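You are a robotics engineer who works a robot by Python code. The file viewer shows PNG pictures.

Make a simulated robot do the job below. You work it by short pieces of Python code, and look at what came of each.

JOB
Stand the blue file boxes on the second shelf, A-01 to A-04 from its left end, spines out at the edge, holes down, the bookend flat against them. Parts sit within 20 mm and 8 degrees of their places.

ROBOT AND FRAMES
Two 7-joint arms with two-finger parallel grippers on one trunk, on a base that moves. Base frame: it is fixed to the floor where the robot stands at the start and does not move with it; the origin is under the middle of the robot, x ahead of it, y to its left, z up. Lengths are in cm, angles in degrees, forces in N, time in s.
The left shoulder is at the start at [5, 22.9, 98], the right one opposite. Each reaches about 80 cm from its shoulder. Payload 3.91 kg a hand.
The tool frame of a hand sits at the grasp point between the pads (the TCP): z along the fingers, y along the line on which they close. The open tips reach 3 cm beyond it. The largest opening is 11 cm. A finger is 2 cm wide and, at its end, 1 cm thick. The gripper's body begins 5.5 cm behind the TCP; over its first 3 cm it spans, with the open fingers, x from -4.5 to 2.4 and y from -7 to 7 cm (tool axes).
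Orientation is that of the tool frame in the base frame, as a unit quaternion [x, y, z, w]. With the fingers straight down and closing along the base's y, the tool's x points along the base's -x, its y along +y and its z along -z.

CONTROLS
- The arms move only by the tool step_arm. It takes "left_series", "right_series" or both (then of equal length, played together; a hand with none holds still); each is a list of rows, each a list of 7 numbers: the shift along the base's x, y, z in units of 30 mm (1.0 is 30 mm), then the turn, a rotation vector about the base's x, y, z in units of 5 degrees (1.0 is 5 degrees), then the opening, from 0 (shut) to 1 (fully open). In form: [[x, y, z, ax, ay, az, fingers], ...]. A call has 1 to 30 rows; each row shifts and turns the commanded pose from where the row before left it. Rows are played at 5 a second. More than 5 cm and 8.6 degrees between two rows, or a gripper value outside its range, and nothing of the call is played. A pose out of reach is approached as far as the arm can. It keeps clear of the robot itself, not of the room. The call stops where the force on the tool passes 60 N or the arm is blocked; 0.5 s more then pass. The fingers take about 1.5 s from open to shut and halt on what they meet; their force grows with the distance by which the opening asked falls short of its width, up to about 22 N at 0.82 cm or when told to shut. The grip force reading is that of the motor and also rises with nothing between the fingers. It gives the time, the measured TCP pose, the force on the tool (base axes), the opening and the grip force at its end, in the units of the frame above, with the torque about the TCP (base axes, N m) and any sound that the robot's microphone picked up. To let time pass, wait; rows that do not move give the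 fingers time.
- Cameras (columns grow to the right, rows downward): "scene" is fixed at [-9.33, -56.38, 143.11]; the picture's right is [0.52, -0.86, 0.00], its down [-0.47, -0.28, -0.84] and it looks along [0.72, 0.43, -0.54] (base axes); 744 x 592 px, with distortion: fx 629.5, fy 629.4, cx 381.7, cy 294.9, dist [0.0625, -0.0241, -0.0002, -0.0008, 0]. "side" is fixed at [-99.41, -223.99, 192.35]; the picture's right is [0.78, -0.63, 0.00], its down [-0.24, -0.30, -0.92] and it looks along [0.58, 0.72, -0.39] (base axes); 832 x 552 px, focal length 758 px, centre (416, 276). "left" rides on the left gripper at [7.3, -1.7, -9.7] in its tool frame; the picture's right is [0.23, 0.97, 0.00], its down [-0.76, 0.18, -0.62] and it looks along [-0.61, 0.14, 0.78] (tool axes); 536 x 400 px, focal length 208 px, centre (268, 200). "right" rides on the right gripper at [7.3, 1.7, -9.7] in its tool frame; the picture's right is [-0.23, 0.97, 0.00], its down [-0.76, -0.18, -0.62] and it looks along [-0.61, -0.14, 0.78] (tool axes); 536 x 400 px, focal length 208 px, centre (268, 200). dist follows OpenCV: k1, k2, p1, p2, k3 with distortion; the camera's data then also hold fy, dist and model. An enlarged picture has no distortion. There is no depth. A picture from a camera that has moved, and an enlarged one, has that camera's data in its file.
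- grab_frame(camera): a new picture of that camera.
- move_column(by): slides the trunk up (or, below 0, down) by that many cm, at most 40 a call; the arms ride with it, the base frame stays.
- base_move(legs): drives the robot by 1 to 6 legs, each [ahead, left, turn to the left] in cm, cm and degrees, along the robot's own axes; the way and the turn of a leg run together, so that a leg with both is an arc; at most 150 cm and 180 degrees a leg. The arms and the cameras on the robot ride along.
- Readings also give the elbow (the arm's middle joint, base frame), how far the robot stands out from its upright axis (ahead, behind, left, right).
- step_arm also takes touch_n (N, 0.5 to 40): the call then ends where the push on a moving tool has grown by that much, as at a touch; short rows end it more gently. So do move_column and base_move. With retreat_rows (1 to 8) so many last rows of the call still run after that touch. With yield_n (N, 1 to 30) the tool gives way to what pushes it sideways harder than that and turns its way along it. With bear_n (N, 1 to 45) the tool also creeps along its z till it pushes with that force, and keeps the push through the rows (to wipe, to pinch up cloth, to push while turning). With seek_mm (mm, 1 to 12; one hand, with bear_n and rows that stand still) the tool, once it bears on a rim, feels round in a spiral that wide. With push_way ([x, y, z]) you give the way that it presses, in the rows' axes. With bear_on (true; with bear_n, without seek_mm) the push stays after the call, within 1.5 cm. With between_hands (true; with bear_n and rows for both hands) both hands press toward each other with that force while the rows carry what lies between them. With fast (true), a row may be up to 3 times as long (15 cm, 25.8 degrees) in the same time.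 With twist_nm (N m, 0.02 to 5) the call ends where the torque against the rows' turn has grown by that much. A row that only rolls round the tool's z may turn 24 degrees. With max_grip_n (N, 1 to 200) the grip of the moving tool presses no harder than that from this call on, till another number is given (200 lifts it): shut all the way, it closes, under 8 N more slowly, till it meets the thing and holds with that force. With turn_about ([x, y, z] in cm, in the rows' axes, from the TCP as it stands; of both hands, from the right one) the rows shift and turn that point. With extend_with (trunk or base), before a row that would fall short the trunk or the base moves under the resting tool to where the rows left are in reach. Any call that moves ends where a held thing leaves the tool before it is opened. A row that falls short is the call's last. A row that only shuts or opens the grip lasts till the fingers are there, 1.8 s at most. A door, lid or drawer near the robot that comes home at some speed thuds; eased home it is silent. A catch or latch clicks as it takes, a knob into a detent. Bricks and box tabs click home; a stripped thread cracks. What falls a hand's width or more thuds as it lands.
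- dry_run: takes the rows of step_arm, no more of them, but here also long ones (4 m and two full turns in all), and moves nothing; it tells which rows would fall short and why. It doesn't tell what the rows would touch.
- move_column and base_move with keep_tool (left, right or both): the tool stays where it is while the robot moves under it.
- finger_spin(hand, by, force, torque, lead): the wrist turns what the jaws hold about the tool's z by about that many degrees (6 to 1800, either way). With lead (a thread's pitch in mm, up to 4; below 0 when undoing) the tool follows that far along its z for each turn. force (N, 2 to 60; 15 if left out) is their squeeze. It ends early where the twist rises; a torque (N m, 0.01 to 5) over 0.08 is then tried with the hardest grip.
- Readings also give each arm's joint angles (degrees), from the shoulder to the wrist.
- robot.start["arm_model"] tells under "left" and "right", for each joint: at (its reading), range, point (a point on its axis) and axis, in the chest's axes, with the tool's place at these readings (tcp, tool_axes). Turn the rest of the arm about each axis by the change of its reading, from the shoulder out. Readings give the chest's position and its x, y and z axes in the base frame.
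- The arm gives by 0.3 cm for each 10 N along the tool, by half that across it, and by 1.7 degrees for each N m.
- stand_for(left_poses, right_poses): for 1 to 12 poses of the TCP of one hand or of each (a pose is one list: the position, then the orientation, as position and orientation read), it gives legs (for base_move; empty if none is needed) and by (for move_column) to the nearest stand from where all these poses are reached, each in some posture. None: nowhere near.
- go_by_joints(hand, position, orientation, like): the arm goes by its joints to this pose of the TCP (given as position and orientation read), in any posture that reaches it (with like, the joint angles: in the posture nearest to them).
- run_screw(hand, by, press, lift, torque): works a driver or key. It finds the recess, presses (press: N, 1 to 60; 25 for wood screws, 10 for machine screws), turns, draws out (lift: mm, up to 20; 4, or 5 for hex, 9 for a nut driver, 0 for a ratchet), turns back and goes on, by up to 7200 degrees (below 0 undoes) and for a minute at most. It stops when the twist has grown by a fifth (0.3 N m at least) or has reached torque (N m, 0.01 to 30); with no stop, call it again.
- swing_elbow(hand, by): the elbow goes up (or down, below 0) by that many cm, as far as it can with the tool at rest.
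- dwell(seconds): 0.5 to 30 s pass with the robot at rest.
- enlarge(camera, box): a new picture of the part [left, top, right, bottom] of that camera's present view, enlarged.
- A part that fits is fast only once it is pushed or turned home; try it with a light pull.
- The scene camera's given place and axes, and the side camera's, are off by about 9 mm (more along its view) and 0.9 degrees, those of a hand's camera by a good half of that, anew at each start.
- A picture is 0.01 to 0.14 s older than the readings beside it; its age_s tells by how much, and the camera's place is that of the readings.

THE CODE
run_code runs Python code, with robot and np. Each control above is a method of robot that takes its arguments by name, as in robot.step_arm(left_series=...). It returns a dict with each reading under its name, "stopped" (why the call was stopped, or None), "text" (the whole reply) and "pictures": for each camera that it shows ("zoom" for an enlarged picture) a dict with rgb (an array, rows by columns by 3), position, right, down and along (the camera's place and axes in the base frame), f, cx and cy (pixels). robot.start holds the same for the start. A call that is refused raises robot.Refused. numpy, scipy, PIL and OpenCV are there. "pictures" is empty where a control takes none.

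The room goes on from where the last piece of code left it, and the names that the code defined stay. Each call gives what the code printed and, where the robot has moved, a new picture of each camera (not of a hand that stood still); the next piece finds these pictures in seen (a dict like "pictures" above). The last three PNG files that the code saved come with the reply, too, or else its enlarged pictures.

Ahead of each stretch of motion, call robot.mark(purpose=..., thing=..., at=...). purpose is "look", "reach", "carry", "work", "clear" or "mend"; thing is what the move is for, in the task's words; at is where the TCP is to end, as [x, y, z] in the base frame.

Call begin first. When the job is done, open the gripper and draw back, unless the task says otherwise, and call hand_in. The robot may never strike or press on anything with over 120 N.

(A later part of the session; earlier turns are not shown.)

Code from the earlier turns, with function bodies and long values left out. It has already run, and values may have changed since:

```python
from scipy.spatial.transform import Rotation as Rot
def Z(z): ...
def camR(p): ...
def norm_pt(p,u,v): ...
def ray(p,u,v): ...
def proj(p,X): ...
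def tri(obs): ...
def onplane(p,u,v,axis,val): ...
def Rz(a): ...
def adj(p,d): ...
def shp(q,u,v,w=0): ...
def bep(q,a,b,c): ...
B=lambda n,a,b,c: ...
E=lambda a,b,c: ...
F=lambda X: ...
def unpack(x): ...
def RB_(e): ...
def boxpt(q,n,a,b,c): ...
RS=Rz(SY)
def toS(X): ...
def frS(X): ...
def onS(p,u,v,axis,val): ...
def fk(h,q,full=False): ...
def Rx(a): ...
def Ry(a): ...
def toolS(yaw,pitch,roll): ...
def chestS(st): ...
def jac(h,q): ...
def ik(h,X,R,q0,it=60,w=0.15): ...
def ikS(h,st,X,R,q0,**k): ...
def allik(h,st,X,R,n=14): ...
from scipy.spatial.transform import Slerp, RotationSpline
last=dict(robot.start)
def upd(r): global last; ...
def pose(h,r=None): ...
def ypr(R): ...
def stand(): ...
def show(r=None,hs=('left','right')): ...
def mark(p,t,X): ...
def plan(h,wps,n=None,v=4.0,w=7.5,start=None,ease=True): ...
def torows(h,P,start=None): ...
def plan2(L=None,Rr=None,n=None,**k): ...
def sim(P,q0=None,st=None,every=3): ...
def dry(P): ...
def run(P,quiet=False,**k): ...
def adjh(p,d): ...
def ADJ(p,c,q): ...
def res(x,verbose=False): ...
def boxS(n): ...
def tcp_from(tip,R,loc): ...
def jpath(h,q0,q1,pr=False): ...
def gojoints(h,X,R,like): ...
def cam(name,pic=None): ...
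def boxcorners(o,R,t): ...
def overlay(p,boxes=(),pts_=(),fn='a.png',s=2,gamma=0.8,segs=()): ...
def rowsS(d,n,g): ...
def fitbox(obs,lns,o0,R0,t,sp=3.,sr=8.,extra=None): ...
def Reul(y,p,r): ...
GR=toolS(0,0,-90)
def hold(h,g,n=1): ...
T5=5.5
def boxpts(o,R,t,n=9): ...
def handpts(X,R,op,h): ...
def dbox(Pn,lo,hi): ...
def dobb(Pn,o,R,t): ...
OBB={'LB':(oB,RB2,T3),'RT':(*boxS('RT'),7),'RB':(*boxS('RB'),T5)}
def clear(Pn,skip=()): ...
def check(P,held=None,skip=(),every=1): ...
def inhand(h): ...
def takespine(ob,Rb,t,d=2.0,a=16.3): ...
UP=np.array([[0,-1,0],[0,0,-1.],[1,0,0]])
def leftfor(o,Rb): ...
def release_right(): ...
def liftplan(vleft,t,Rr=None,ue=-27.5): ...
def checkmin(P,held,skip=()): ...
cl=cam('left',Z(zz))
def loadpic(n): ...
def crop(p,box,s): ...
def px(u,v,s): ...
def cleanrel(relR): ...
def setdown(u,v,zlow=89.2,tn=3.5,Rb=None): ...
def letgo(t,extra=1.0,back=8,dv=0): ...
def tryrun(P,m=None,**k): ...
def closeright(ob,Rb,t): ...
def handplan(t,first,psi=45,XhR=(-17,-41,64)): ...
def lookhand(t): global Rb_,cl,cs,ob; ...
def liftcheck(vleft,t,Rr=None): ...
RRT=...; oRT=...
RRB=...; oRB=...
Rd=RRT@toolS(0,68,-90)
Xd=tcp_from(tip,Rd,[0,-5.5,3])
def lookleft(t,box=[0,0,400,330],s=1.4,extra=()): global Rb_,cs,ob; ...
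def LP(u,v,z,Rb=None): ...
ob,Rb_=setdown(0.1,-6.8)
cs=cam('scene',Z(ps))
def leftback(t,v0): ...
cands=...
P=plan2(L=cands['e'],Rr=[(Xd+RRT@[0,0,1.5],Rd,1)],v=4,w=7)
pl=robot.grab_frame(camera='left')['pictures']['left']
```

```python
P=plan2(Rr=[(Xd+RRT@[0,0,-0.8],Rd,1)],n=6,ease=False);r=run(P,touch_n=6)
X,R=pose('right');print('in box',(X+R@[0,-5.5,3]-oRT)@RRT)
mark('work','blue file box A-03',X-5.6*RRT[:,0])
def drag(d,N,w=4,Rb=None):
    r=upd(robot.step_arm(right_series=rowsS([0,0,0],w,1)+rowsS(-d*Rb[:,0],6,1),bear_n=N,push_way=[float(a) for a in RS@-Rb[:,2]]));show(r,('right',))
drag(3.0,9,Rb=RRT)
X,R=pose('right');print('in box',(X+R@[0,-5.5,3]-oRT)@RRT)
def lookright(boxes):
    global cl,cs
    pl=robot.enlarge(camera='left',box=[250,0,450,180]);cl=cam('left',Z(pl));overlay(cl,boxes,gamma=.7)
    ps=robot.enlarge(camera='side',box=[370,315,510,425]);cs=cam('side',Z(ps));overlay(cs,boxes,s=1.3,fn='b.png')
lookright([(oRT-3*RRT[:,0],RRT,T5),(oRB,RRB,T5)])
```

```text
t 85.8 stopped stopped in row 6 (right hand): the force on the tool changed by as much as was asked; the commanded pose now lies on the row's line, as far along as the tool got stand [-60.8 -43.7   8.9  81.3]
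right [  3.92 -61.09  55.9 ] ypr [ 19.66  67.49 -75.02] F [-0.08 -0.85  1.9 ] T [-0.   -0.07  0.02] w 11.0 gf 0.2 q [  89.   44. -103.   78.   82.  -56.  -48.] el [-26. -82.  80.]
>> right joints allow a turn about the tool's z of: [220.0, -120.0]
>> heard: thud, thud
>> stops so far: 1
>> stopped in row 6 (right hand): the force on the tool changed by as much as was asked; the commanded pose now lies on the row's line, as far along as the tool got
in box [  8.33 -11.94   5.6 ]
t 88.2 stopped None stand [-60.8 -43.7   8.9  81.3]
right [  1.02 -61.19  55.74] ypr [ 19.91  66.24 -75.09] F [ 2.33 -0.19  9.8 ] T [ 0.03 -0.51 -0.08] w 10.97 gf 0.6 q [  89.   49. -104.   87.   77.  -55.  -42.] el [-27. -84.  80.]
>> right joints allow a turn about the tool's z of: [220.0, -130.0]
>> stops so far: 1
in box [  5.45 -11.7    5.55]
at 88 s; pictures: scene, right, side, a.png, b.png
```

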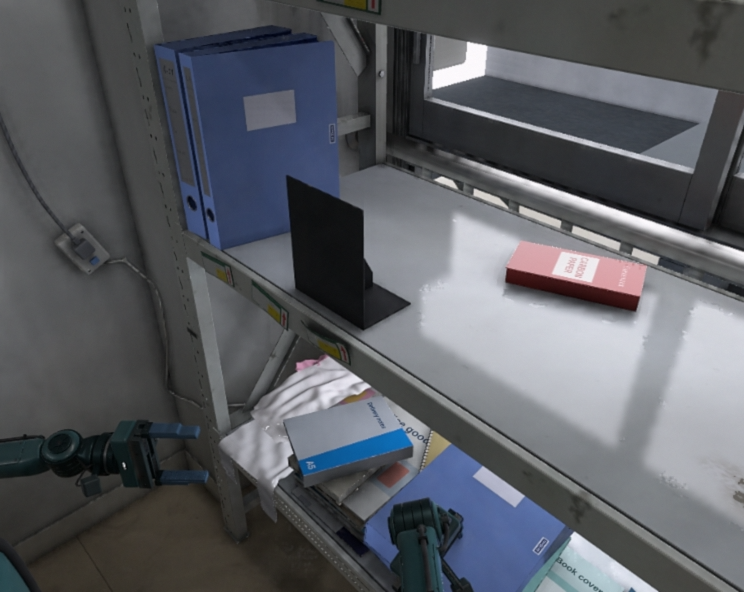

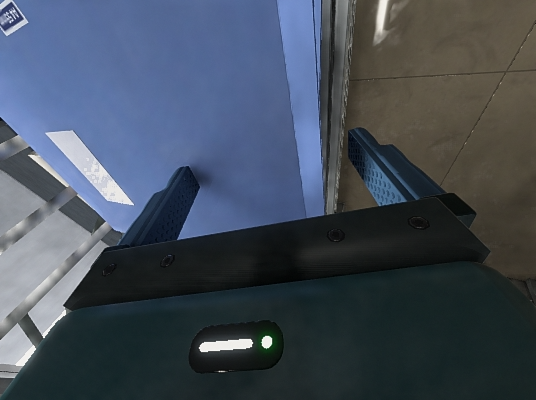

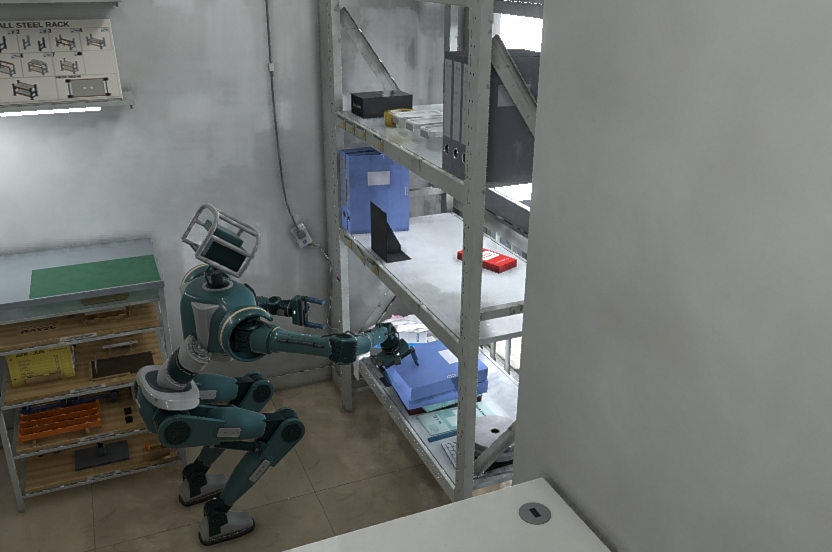

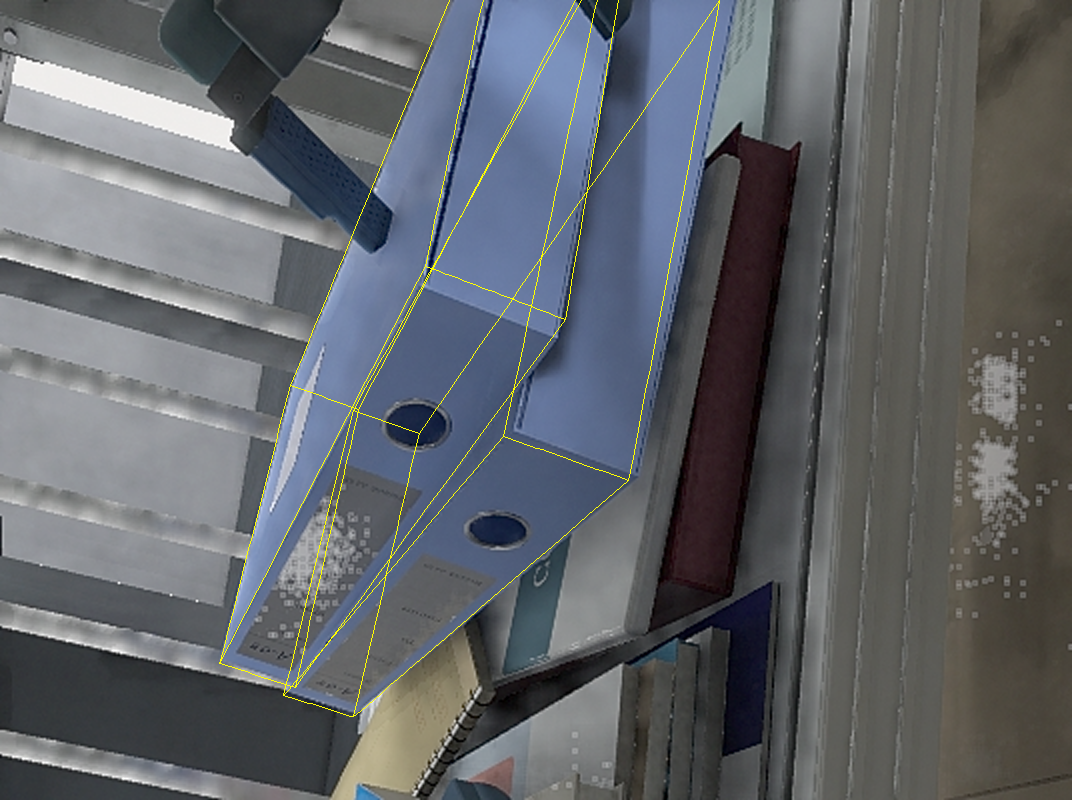

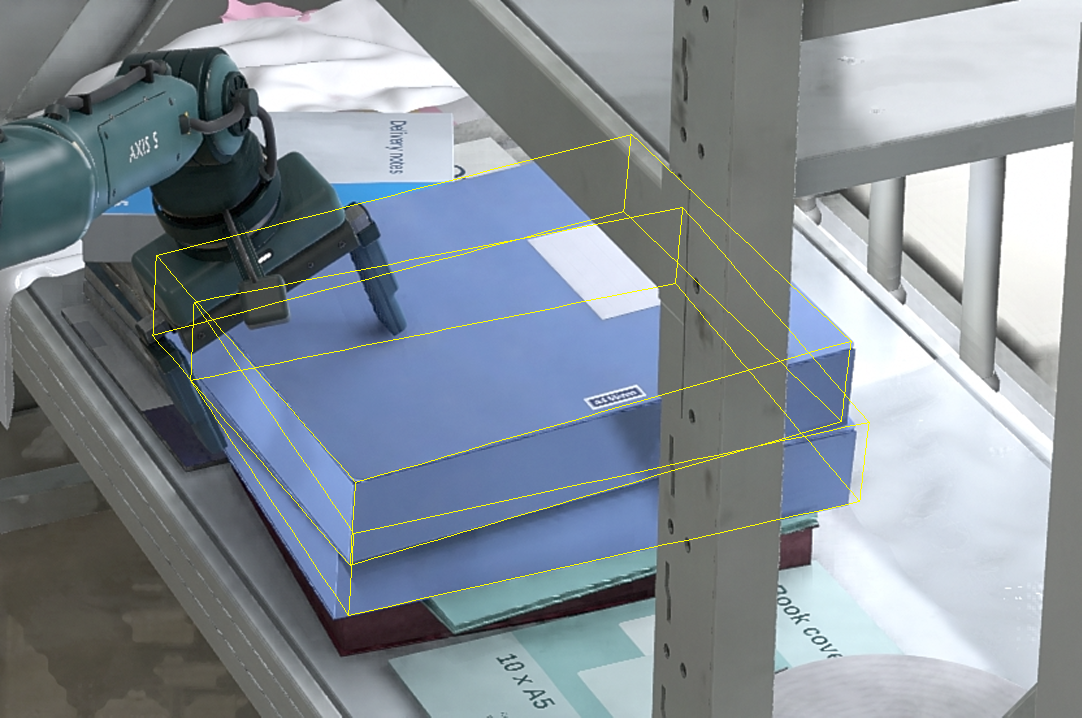

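```python
drag(3.4,8.5,w=1,Rb=RRT)
X,R=pose('right');print('in box',(X+R@[0,-5.5,3]-oRT)@RRT)
lookright([(oRT-5.9*RRT[:,0],RRT,T5),(oRB-1.2*RRB[:,0],RRB,T5)])
```

```text
t 90.0 stopped None stand [-60.8 -43.7   8.9  81.3]
right [ -2.34 -61.77  55.7 ] ypr [ 19.56  66.28 -75.52] F [ 1.87 -1.87  9.1 ] T [ 0.06 -0.53 -0.15] w 10.97 gf 0.2 q [  89.   54. -104.   96.   73.  -56.  -37.] el [-29. -86.  81.]
>> right joints allow a turn about the tool's z of: [210.0, -130.0]
>> stops so far: 1
in box [  2.05 -11.91   5.52]
at 90 s; pictures: scene, right, side, a.png, b.png
```

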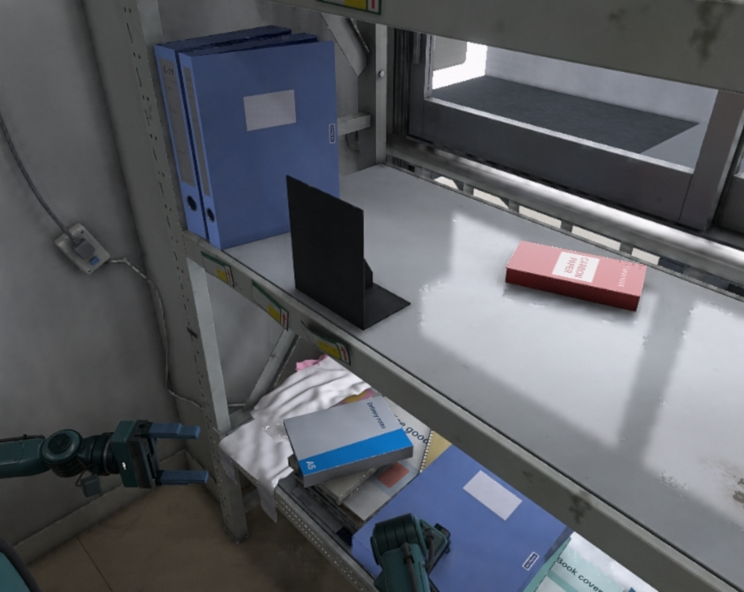

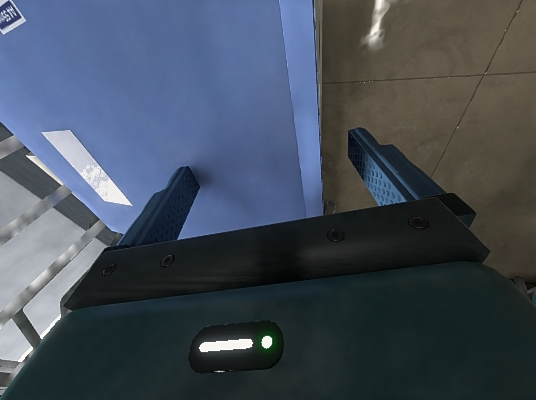

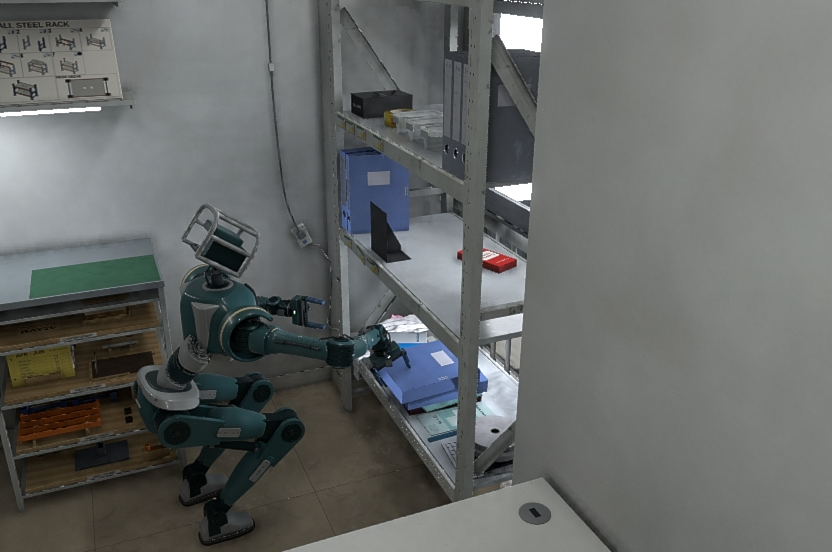

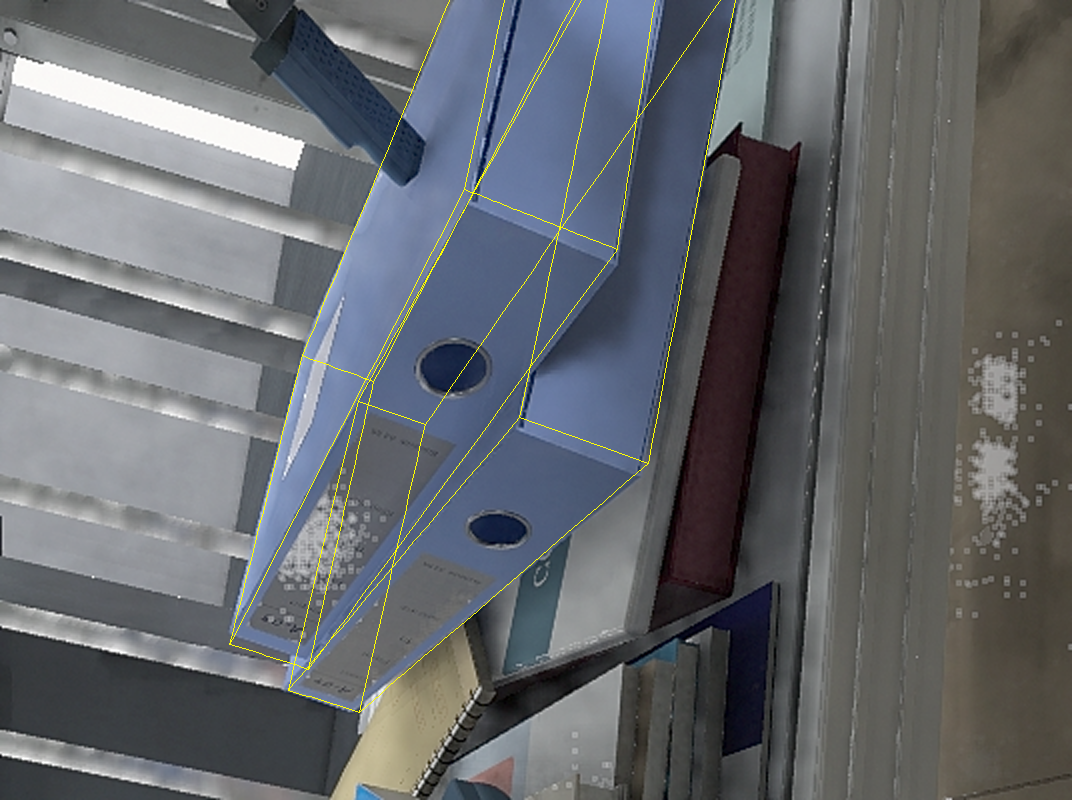

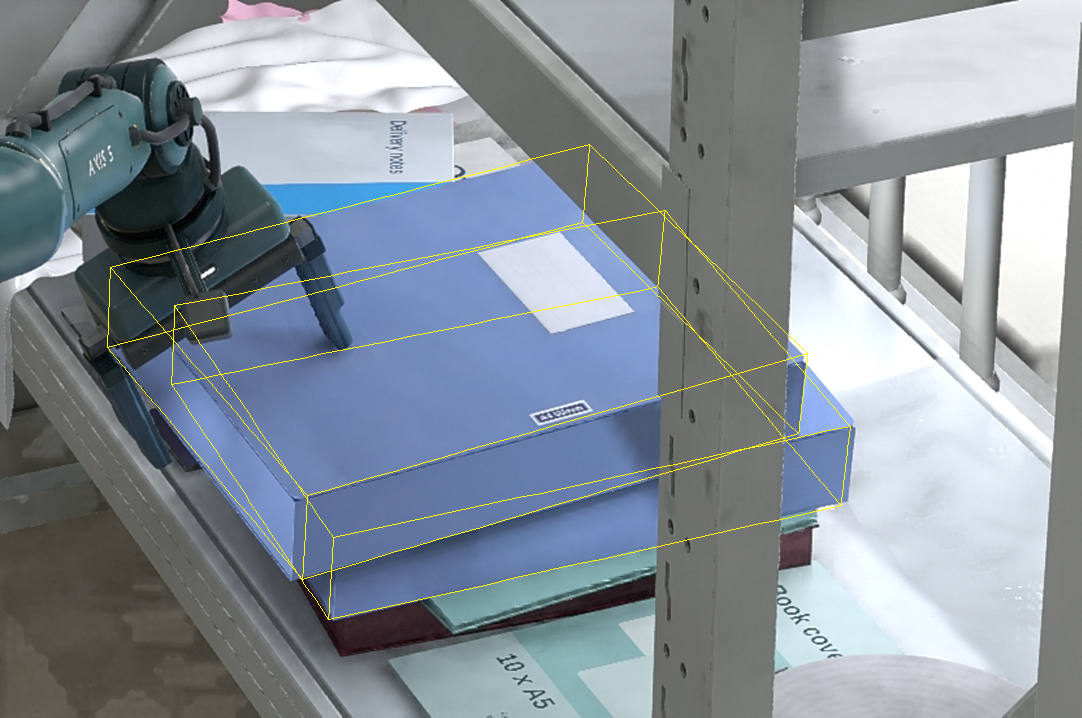

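```python
oT,RT_=fitbox([(cl,2,(470,201),(0,0,1)),(cl,2,(617,265),(0,0,0)),(cl,2,(232,641),(1,0,1)),(cl,2,(307,667),(1,0,0)),(cs,1.3,(297,501),(0,1,1)),(cs,1.3,(293,580),(0,1,0)),(cs,1.3,(803,362),(1,1,1))],[(cl,2,(660,0),(0,0,0),(0,1,0))],oRT-6.1*RRT[:,0],RRT,T5)
oRB,RRB=fitbox([(cl,2,(519,428),(0,0,1)),(cl,2,(640,474),(0,0,0)),(cl,2,(360,711),(1,0,0)),(cs,1.3,(333,618),(0,1,0)),(cs,1.3,(847,503),(1,1,0)),(cs,1.3,(853,427),(1,1,1))],[(cl,2,(737,0),(0,0,0),(0,1,0))],oRB-0.8*RRB[:,0],RRB,T5)
OBB['RB']=(oRB,RRB,T5);OBB['RT']=(oT,RT_,T5)
print((boxcorners(oRB,RRB,T5)[1::2]-oT)@RT_)
X,R=pose('right');print('tip',(X+R@[0,-5.5,3]-oT)@RT_)
```

```text
o [ -5.34 -49.11  50.67] ypr [ 5.08 -0.02  6.39] res [-1.5  0.4  0.4 -0.5 -0.5  0.   0.8  0.1  0.2 -0.6 -0.5  1.7  0.4 -0.4 -1.2]
o [  0.14 -46.19  45.35] ypr [0.22 0.52 5.02] res [-0.8  0.3  1.7 -0.2 -0.9  0.4 -0.5  0.5 -0.5  1.3  1.3 -1.   1. ]
[[  5.72   1.94  -0.07]
 [  3.7  -21.67   0.49]
 [ 37.41  -0.77  -0.07]
 [ 35.39 -24.37   0.49]]
tip [  8.1  -12.12   5.8 ]
at 90 s; pictures: none, as the robot has not moved
```

```python
def pivotplan(o,Rb,t,atip,b,comp=True):
    Rg=Rb@GR;Xg=o+Rb@[atip-3,b,t/2]
    X,R=pose('right');tip0=X+R@[0,-5.5,3];op1=t+3.1
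    t0=(tip0-o)@Rb;wps=[]
    for s,op,fa,c in[(0.1,11,0.15,t+1.2),(0.35,11,0.6,t+1.5),(0.7,min(11,op1+2),1,t+1.55),(1,op1,1,t+1.55)]:
        Ri=Slerp([0,1],Rot.from_matrix([R,Rg]))(s).as_matrix();ti=o+Rb@[t0[0]+(atip-t0[0])*fa,t0[1]+(b-t0[1])*fa,c]
        wps.append((tcp_from(ti,Ri,[0,-op/2,3]),Ri,op/11))
    P=plan2(Rr=wps,w=6)
    if comp:  # the commanded pose lies a little into the press
        n=len(P['right']);P['right']=[(x+Rb@[0,0,0.45]*min(1,(i+1)/3),Rot.from_rotvec(-Rb[:,1]*np.radians(1.3)*min(1,(i+1)/3)).as_matrix()@r_,g) for i,(x,r_,g) in enumerate(P['right'])]
    for x,r_,g in P['right']: print((x+r_@[0,g*5.5,3]-o)@Rb,(x+r_@[0,-g*5.5,3]-o)@Rb)
    return P,Xg,Rg
RTr=Reul(5.08,0,5.8)
P,Xg,Rg=pivotplan(oT,RTr,T5,3.9,-11.0);sim(P,every=4)
r=tryrun(P,('reach','blue file box A-03',Xg))
X,R=pose('right');print((X-oT)@RTr,Rot.from_matrix(R@Rg.T).as_rotvec(degrees=True))
lookright([(oT,RTr,T5),(oRB,RRB,T5)])
```

```text
[ -2.03 -12.3    1.52] [  7.85 -12.1    6.37]
[ -2.02 -12.13   1.39] [  7.28 -11.95   7.25]
[ -2.07 -11.93   0.83] [  6.57 -11.77   7.63]
[ -2.06 -11.72  -0.03] [  5.88 -11.58   7.58]
[ -1.73 -11.55  -0.74] [  5.42 -11.43   7.61]
[ -1.25 -11.4   -1.38] [  5.03 -11.3    7.59]
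[ -0.72 -11.26  -1.94] [  4.62 -11.17   7.53]
[ -0.15 -11.13  -2.32] [  4.19 -11.07   7.51]
[  0.45 -11.04  -2.43] [  3.77 -10.99   7.62]
[  1.27 -10.99  -2.27] [  3.52 -10.96   7.73]
[  2.31 -10.97  -1.9 ] [  3.5  -10.95   7.71]
[  3.43 -10.98  -1.36] [  3.67 -10.98   7.62]
[  4.   -11.    -1.03] [  3.8  -11.     7.57]
right 3 [ -4.42 -61.29  55.41] [ 74.  61. -95. 113.  33. -53. -12.] err 0.00 el [-32. -89.  77.] wr [-17. -64.  69.]
right 7 [ -5.05 -60.57  53.34] [ 52.  59. -85. 115. -12. -56.  11.] err 0.00 el [-35. -89.  71.] wr [-22. -63.  61.]
right 11 [ -3.79 -60.26  52.76] [ 37.  51. -77. 103. -50. -61.  28.] err 0.00 el [-36. -86.  65.] wr [-23. -62.  53.]
right 12 [ -3.44 -60.25  52.75] [ 35.  50. -75. 101. -54. -61.  30.] err 0.00 el [-36. -86.  64.] wr [-22. -62.  52.]
every row is in reach
t 93.1 stopped None stand [-60.7 -43.7   8.9  80.9]
right [ -3.63 -60.17  52.26] ypr [  5.22   0.07 -84.02] F [-0.15  0.17  0.6 ] T [-0.   -0.03  0.  ] w 8.61 gf 0.1 q [  55.   51. -101.  102.  -46.  -70.   39.] el [-32. -85.  69.]
>> right joints allow a turn about the tool's z of: [220.0, -230.0]
>> stops so far: 1
[  0.72 -10.96   2.71] [0.17 0.09 0.14]
at 93 s; pictures: scene, right, side, a.png, b.png
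```

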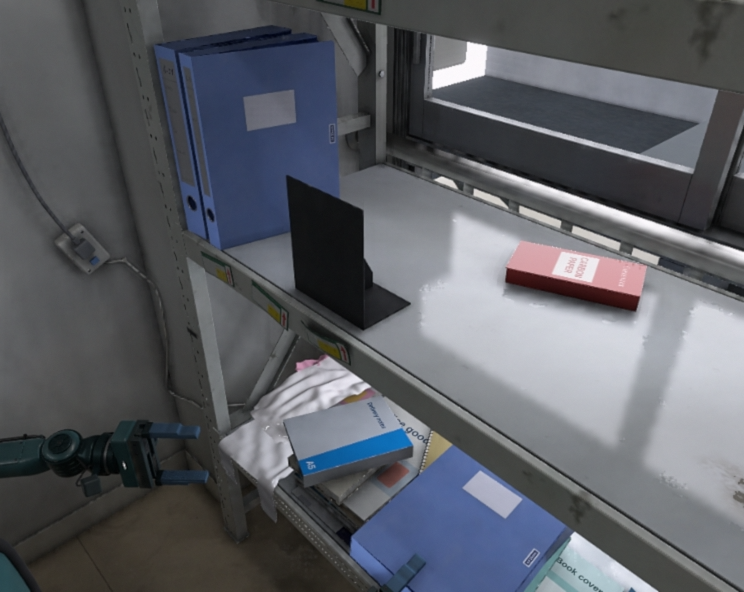

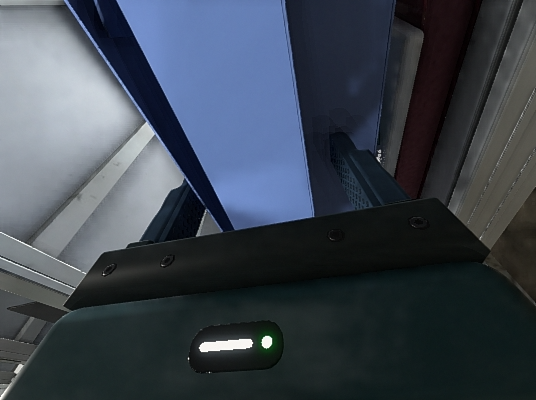

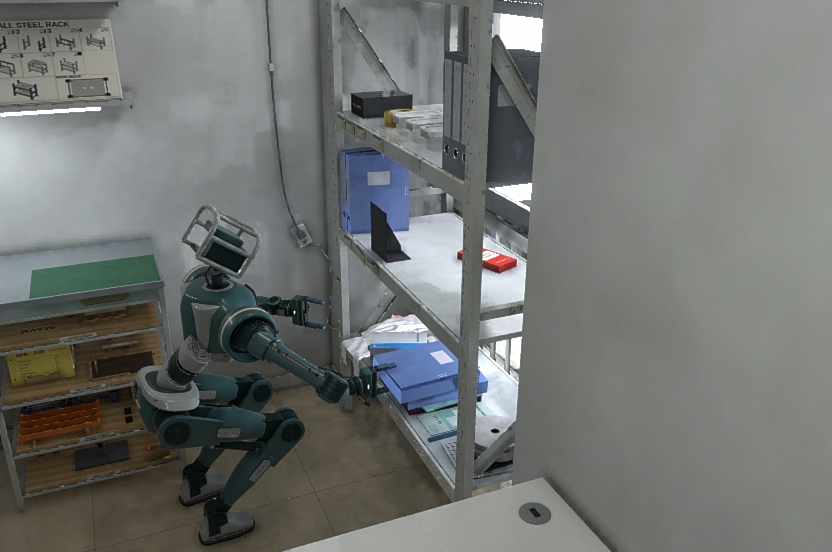

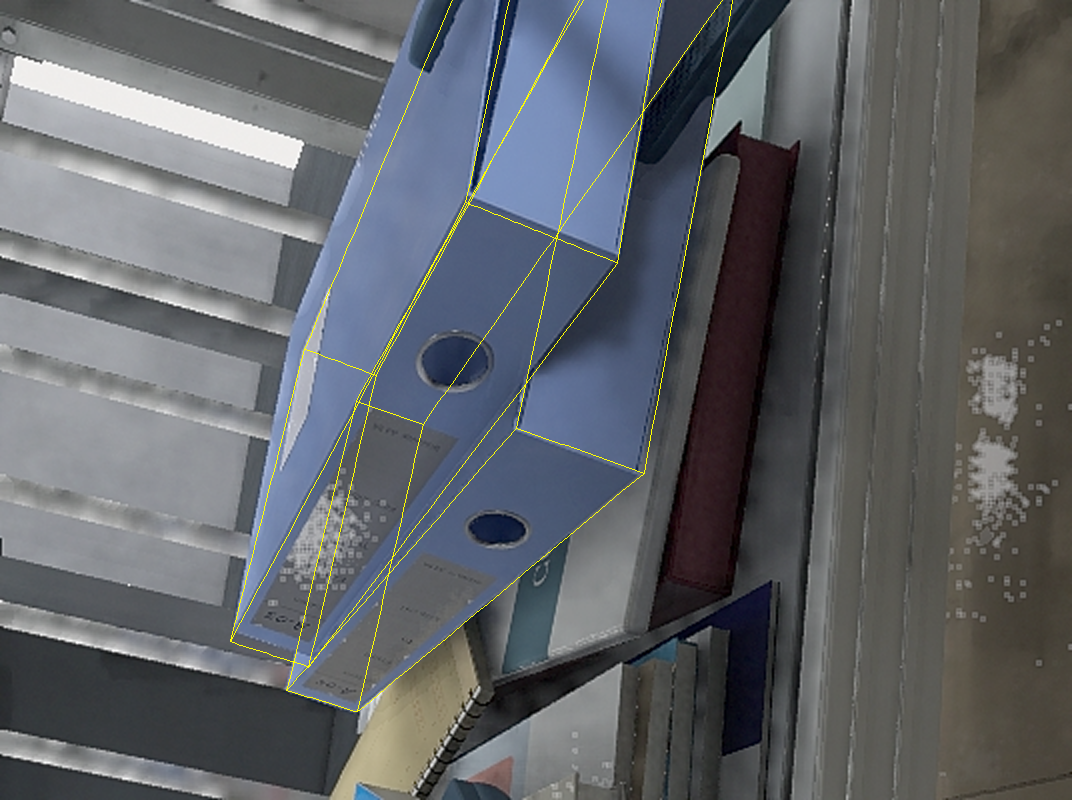

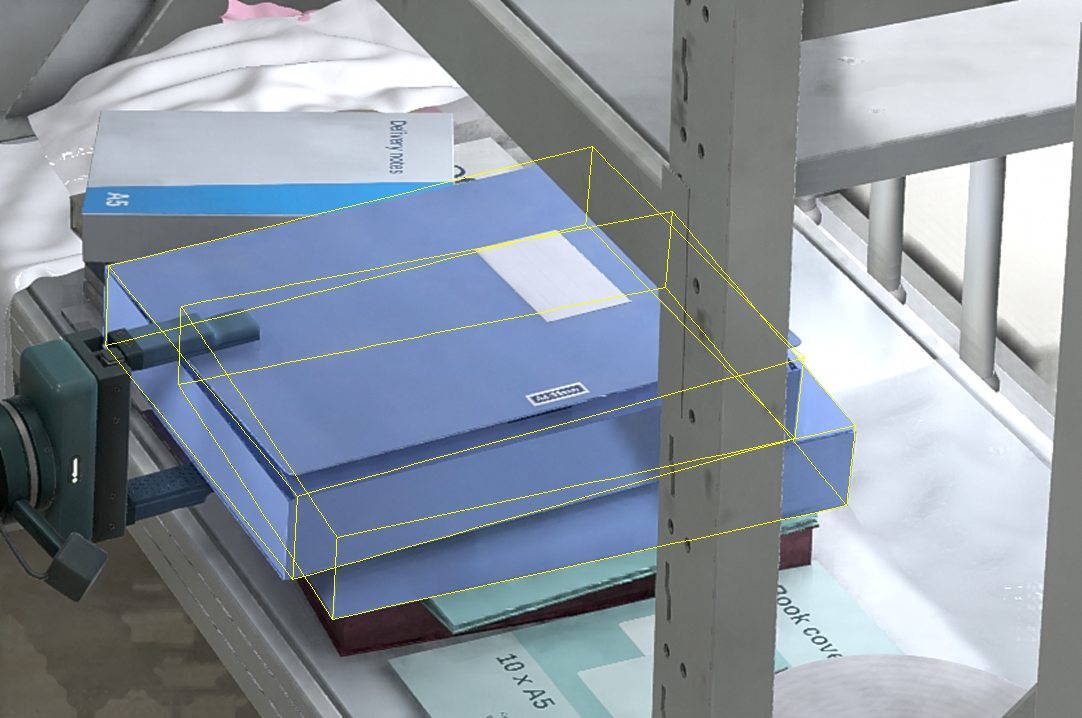

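```python
oT=oT-0.35*RTr[:,0]
relo,relR=closeright(oT,RTr,T5);print(relo)
X,R=pose('right');del OBB['RT']
P=handplan(T5,[(X+[-1.5,0.3,3.8],Reul(6,-1,3)@relR.T,0),((-10,-55,61),Reul(22,0,0)@relR.T,0)],XhR=(-15.5,-48,64))
check({'right':P['right']},('right',relo,relR,T5));
assert 5.2<last['right_grip_width']<5.8
r=tryrun(P,('carry','blue file box A-03',P['right'][-1][0]))
def lookhand(t,box=[170,380,440,592]):
    global ob,Rb_,cs,cl
    X,R=pose('right');ob,Rb_=X+R@relo,R@relR
    ps=robot.enlarge(camera='scene',box=box);cs=cam('scene',Z(ps))
    pl=robot.grab_frame(camera='left')['pictures']['left'];cl=cam('left',pl)
    overlay(cs,[(ob,Rb_,t)],s=1.4);overlay(cl,[(ob,Rb_,t)],fn='b.png')
lookhand(T5)
```

```text
t 94.3 stopped None stand [-60.8 -43.7   8.9  80.9]
right [ -3.61 -60.13  52.55] ypr [  5.03  -0.21 -84.05] F [-1.06 -1.43  5.7 ] T [ 0.15  0.03 -0.05] w 5.47 gf 22.2 q [  55.   51. -101.  102.  -46.  -70.   38.] el [-32. -85.  69.]
>> right joints allow a turn about the tool's z of: [220.0, -230.0]
>> heard: thud
>> stops so far: 1
[-10.87   2.75  -1.11]
gap to left [25.5, 24.4, 22.7, 20.7, 18.4, 16.1, 13.6, 10.9, 8.1, 5.3, 4.0]
right [0, ('RB', 1.4), ('RB', 1.6)] [1, ('RB', 3.8), ('RB', 3.6)] [2, ('RB', 5.8), ('RB', 5.0)] [3, ('RB', 7.7), ('RB', 6.2)] [4, ('RB', 9.3), ('RB', 7.0)] [5, ('knees', 10.7), ('RB', 7.9)] [6, ('knees', 11.0), ('RB', 8.6)] [7, ('knees', 11.4), ('RB', 9.3)] [8, ('knees', 11.7), ('RB', 9.9)] [9, ('knees', 12.0), ('RB', 10.4)] [10, ('knees', 12.1), ('RB', 10.4)]
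every row is in reach
t 96.9 stopped None stand [-60.8 -43.8   8.9  81.5]
left [-16.98 -24.91  64.  ] ypr [-44.89  -0.08 -90.02] F [ 0.64 -0.45 -0.1 ] T [-0.01 -0.    0.03] w 9.36 gf 0.1 q [ 20.  55. -40. 118. 127.  -8.  16.] el [-55.   5.  64.]
right [-15.58 -48.09  63.67] ypr [ 44.88   0.53 -90.22] F [ 0.51  0.04 -2.9 ] T [-0.19  0.26  0.02] w 5.47 gf 22.3 q [  68.   62. -106.  130.  -53.  -43.   27.] el [-33. -89.  75.]
>> left joints allow a turn about the tool's z of: [210.0, -190.0]
>> right joints allow a turn about the tool's z of: [300.0, -210.0]
>> stops so far: 1
at 97 s; pictures: scene, right, left, side, a.png, b.png
```

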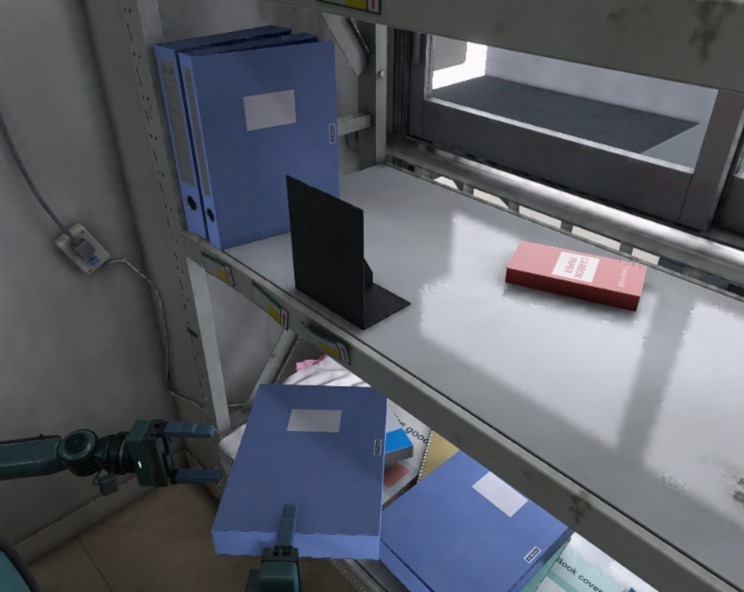

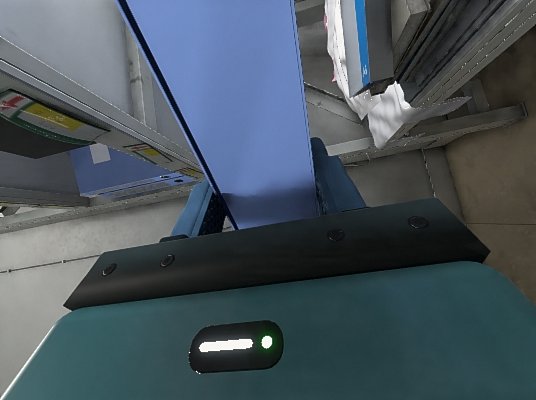

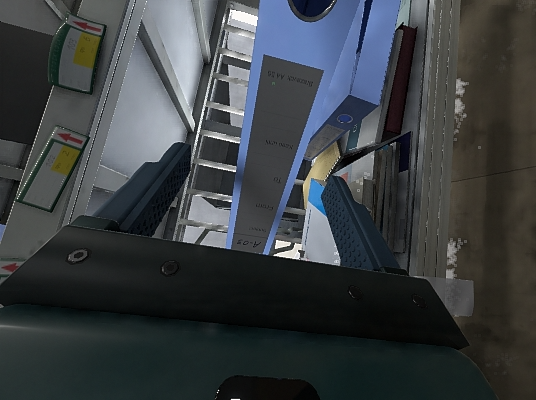

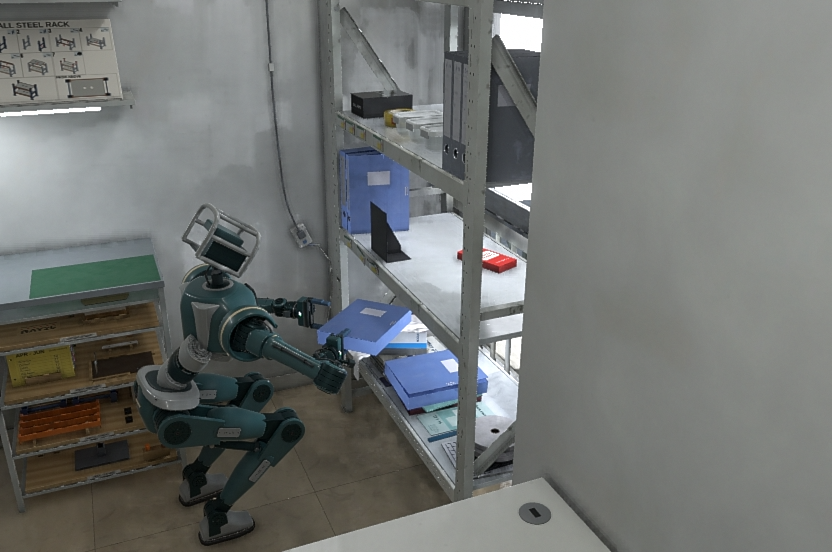

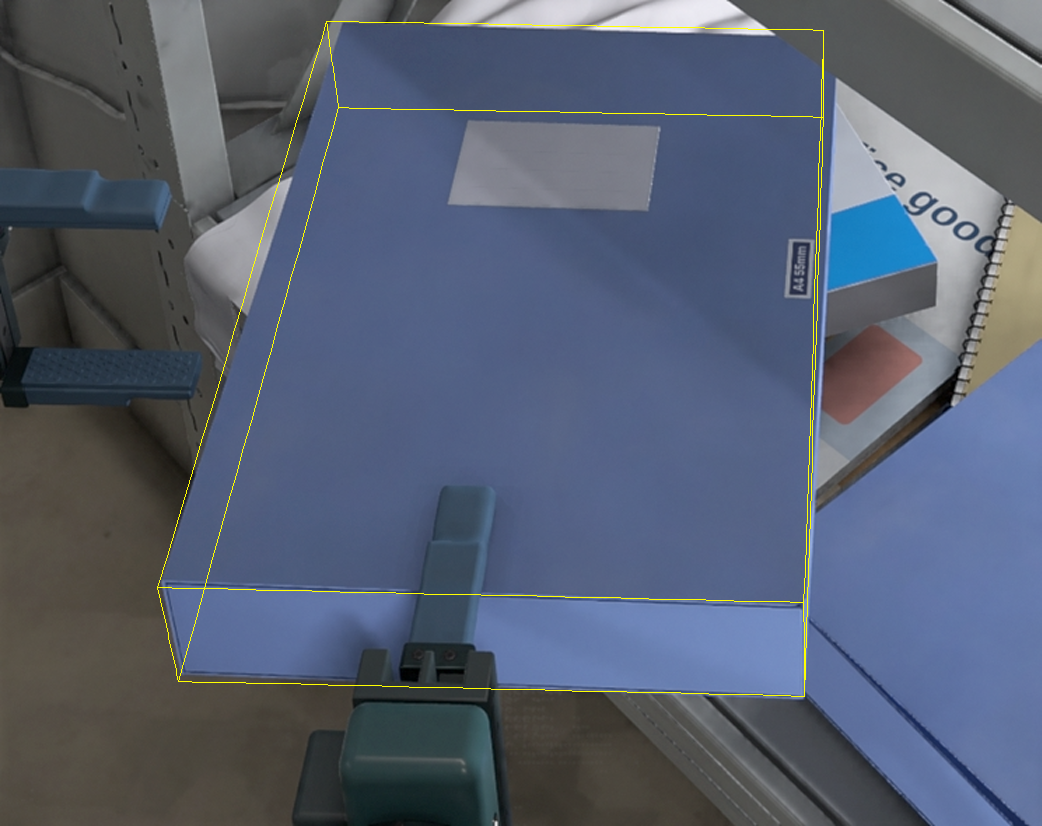

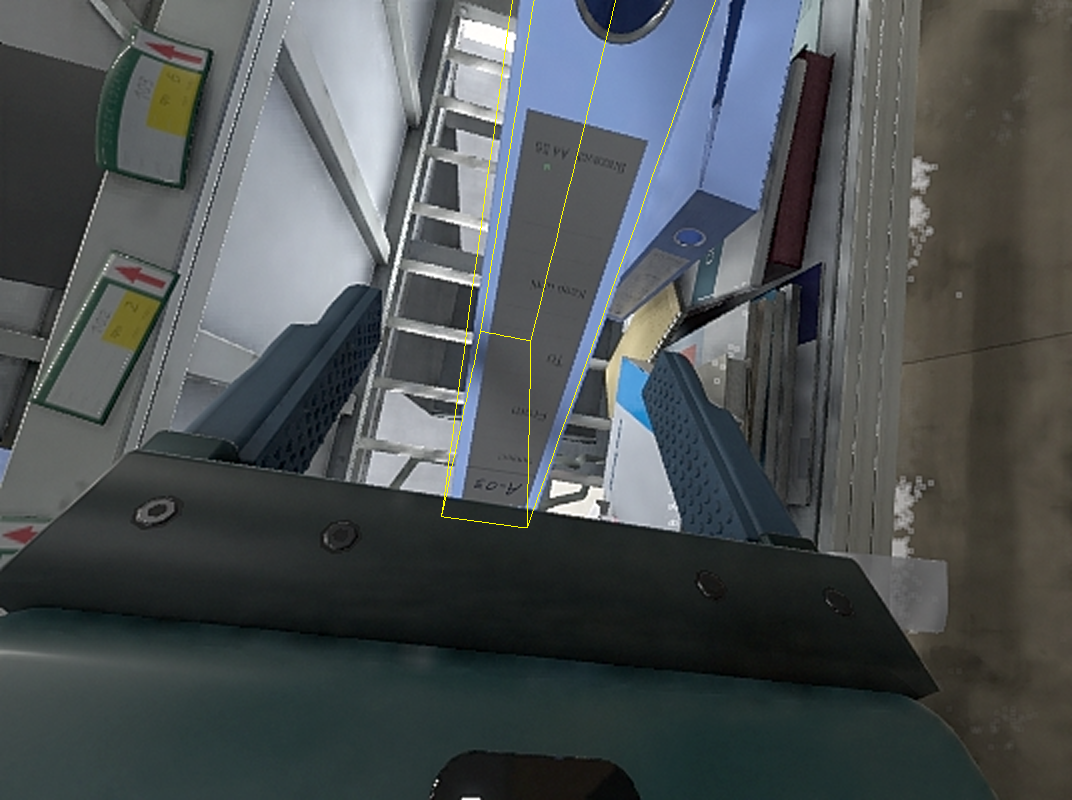

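```python
ob2,Rb2=fitbox([(cs,1.4,(162,582),(0,0,1)),(cs,1.4,(181,673),(0,0,0)),(cs,1.4,(806,697),(0,1,0)),(cs,1.4,(342,24),(1,0,1))],
 [(cs,1.4,(772,36),(1,0,1),(1,1,1)),(cl,2,(519,0),(0,0,1),(1,0,1)),(cl,2,(449,497),(0,0,1),(1,0,1)),(cl,2,(716,0),(0,0,0),(1,0,0)),(cl,2,(538,508),(0,0,0),(1,0,0))],ob,Rb_,T5,extra=inhand('right')(T5))
print((ob2-ob)@Rb_)
reloL,relRL=takespine(ob2,Rb2,T5);relRL=cleanrel(relRL);reloL[1]=T5/2;print(reloL)
assert 5.2<last['left_grip_width']<5.8
r=release_right()
pl=robot.enlarge(camera='right',box=[250,0,536,200])
```

```text
o [-23.79 -41.05  60.84] ypr [43.9   1.23 -0.43] res [-0.1 -1.3  0.8  1.3 -0.2  0.7 -0.3 -0.4  0.7 -0.6  0.8  0.4 -0.2  0.2 -1.4  0.8 -0. ]
[ 0.28 -0.08 -0.04]
t 99.4 stopped None stand [-60.8 -43.8   8.9  81.5]
left [-10.68 -31.12  63.34] ypr [-46.23  -0.35 -90.92] F [-0.34  0.11  0.6 ] T [ 0.04 -0.03  0.  ] w 5.47 gf 22.1 q [ 39.  43. -59. 106. 122.  -4.  23.] el [-47.   2.  64.]
>> left joints allow a turn about the tool's z of: [210.0, -180.0]
>> stops so far: 1
[16.29  2.75 -1.92]
t 101.3 stopped None stand [-60.8 -43.8   8.9  81.5]
right [-20.2  -52.62  63.46] ypr [ 44.81   0.43 -90.06] F [-0.52  0.38 -0.1 ] T [0.02 0.01 0.01] w 8.77 gf 0.1 q [  62.   74. -107.  138.  -65.  -42.   33.] el [-39. -93.  76.]
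>> right joints allow a turn about the tool's z of: [140.0, -210.0]
>> stops so far: 1
at 101 s; pictures: scene, right, left, side, 180_zoom.png
```

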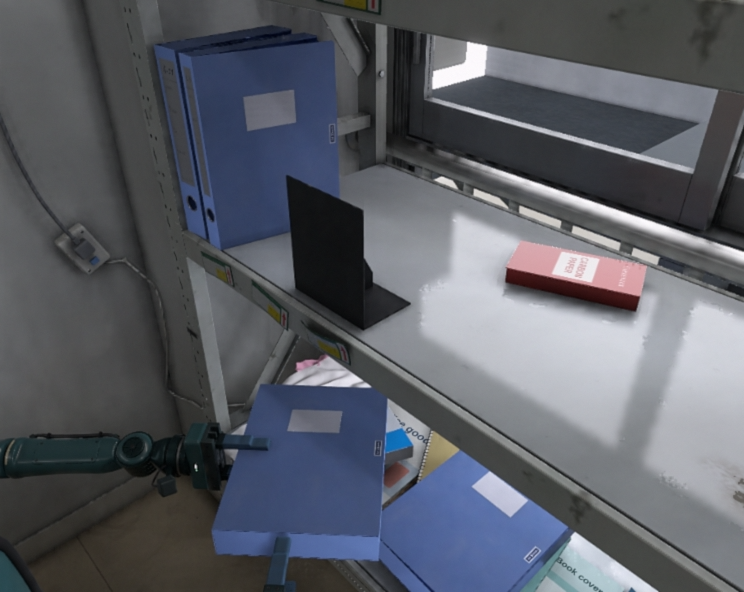

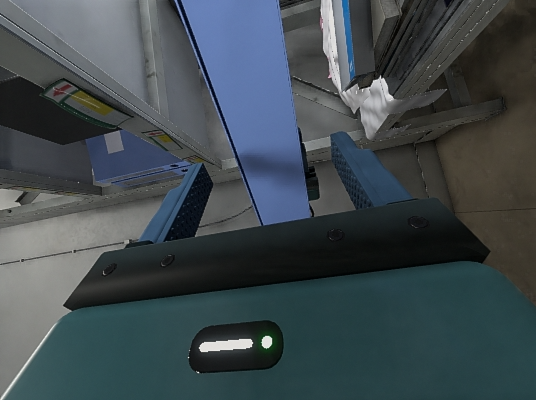

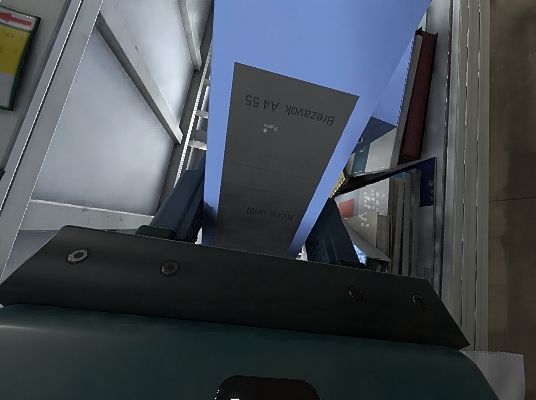

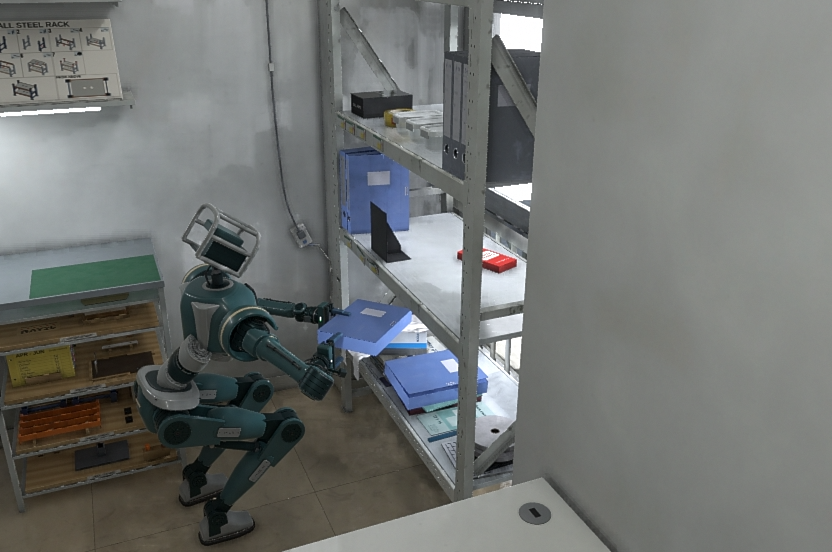

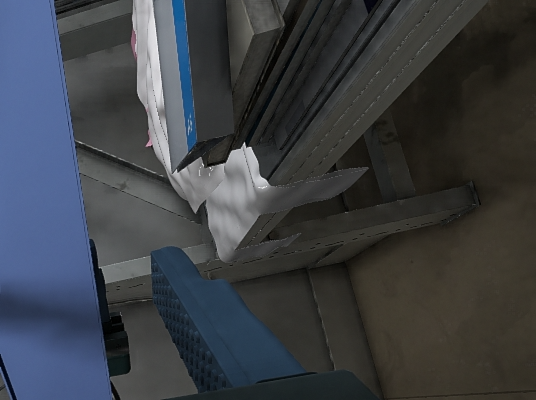

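```python
def liftplan2(vleft,t,Rr=None,ue=-26.8,vm=-28,yw=-55):
    Xe,Re=leftfor(np.array([ue,vleft,92.4]),UP)
    W=[((-19.5,vm+3,64.5),toolS(-47,0,-58),0),((-24.5,vm+2,71),toolS(yw,0,-14),0),((-23.5,vm,86),toolS(yw,0,0),0),((-24.5,vm+1,101),toolS(yw+10,0,0),0),((-26,(vm+1+2*Xe[1])/3,108),toolS(-18,0,0),0),(Xe,Re,0)]
    return plan2(L=W,Rr=Rr,v=4.2,w=7.5)
def fullcheck(P,t,vend,every=4):
    checkmin(P,('left',reloL,relRL,t));X,R=pose('right');RP=P.get('right',[(X,R,0.8)]*len(P['left']))
    print([float(round(dobb(handpts(xr,rr,g_*11,'right'),x+r_@reloL,r_@relRL,t),1)) for (x,r_,g),(xr,rr,g_) in zip(P['left'],RP)][:12])
    e=P['left'][-1];ins=plan('left',[LP(0,vend,91)],start=e[:2],v=4.5)
    sim({'left':P['left']+ins},every=every);n=len(P['left']);print('rows',n)
    if n<=28: dry({'left':P['left']+[ins[len(ins)//2],ins[-1]]})
    else: dry({'left':P['left'][1::2]+[e]+ins})
for vm,yw in[(-28,-55),(-32,-62)]:
    P=liftplan2(-12.6,T5,vm=vm,yw=yw);fullcheck(P,T5,-12.1)
```

```text
box ('tags', 2.4) hand ('head', 7.4)
[2.6, 2.4, 2.1, 1.4, 1.1, 1.3, 1.8, 1.9, 2.1, 2.4, 3.0, 3.3]
left 3 [-18.12 -25.41  64.08] [ 11.  49. -29. 119. 110. -17.   5.] err 0.00 el [-57.   3.  61.] wr [-31. -12.  64.]
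left 7 [-22.88 -25.3   66.71] [ -2.  46. -13. 128. 105. -28. -20.] err 0.00 el [-62.   1.  59.] wr [-35. -11.  66.]
left 11 [-24.34 -26.47  73.66] [  6.  47.  -9. 135.  97. -35. -24.] err 0.00 el [-59.   3.  61.] wr [-35. -11.  74.]
left 15 [-23.68 -27.86  91.63] [ 51.  48. -17. 135.  82. -48.  13.] err 0.00 el [-46.   5.  70.] wr [-36. -13.  92.]
left 19 [-25.28 -24.28 105.  ] [ 87.  49. -24. 128.  74. -68.  38.] err 0.00 el [-42.   6.  82.] wr [-41. -14. 105.]
left 23 [-25.23 -16.06 108.65] [105.  55. -37. 125.  61. -86.  49.] err 0.00 el [-46.   7.  88.] wr [-44. -15. 109.]
left 27 [-13.68 -15.14 108.1 ] [102.  48. -49. 110.  46. -75.  46.] err 0.00 el [-42.   5.  87.] wr [-33. -15. 108.]
left 31 [  1.95 -14.85 107.29] [100.  31. -54.  78.  38. -56.  36.] err 0.00 el [-35.  -2.  87.] wr [-17. -15. 107.]
rows 25
every row is in reach
box ('tags', 2.5) hand ('head', 6.2)
[2.2, 1.1, 0.1, -0.9, -0.9, -0.7, -1.0, -1.1, -1.5, -1.8, -1.6, -1.3]
left 3 [-18.18 -29.12  64.1 ] [ 26.  54. -51. 121. 100.  -2.  18.] err 0.00 el [-53.   5.  64.] wr [-31. -15.  64.]
left 7 [-22.84 -29.28  66.64] [  7.  48. -27. 128. 105. -21. -19.] err 0.00 el [-58.   3.  61.] wr [-34. -14.  66.]
left 11 [-24.38 -30.37  73.12] [ 15.  47. -21. 132. 100. -34. -27.] err 0.00 el [-56.   3.  61.] wr [-33. -14.  73.]
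left 15 [-23.66 -31.88  91.18] [ 55.  44. -25. 133.  84. -45.  10.] err 0.00 el [-43.   3.  70.] wr [-33. -16.  91.]
left 19 [-25.09 -28.75 104.18] [ 87.  44. -28. 128.  74. -64.  38.] err 0.00 el [-40.   4.  82.] wr [-39. -16. 104.]
left 23 [-25.79 -18.54 108.38] [103.  54. -35. 126.  65. -82.  49.] err 0.00 el [-45.   7.  87.] wr [-44. -15. 108.]
left 27 [-18.15 -15.23 108.34] [105.  52. -47. 117.  51. -79.  49.] err 0.00 el [-44.   6.  88.] wr [-37. -15. 108.]
left 31 [ -0.28 -14.89 107.4 ] [100.  34. -55.  84.  39. -58.  39.] err 0.00 el [-36.  -0.  87.] wr [-19. -15. 107.]
left 32 [  1.95 -14.85 107.29] [100.  32. -55.  78.  39. -55.  37.] err 0.00 el [-35.  -2.  88.] wr [-17. -15. 107.]
rows 26
every row is in reach
at 101 s; pictures: scene, side
```

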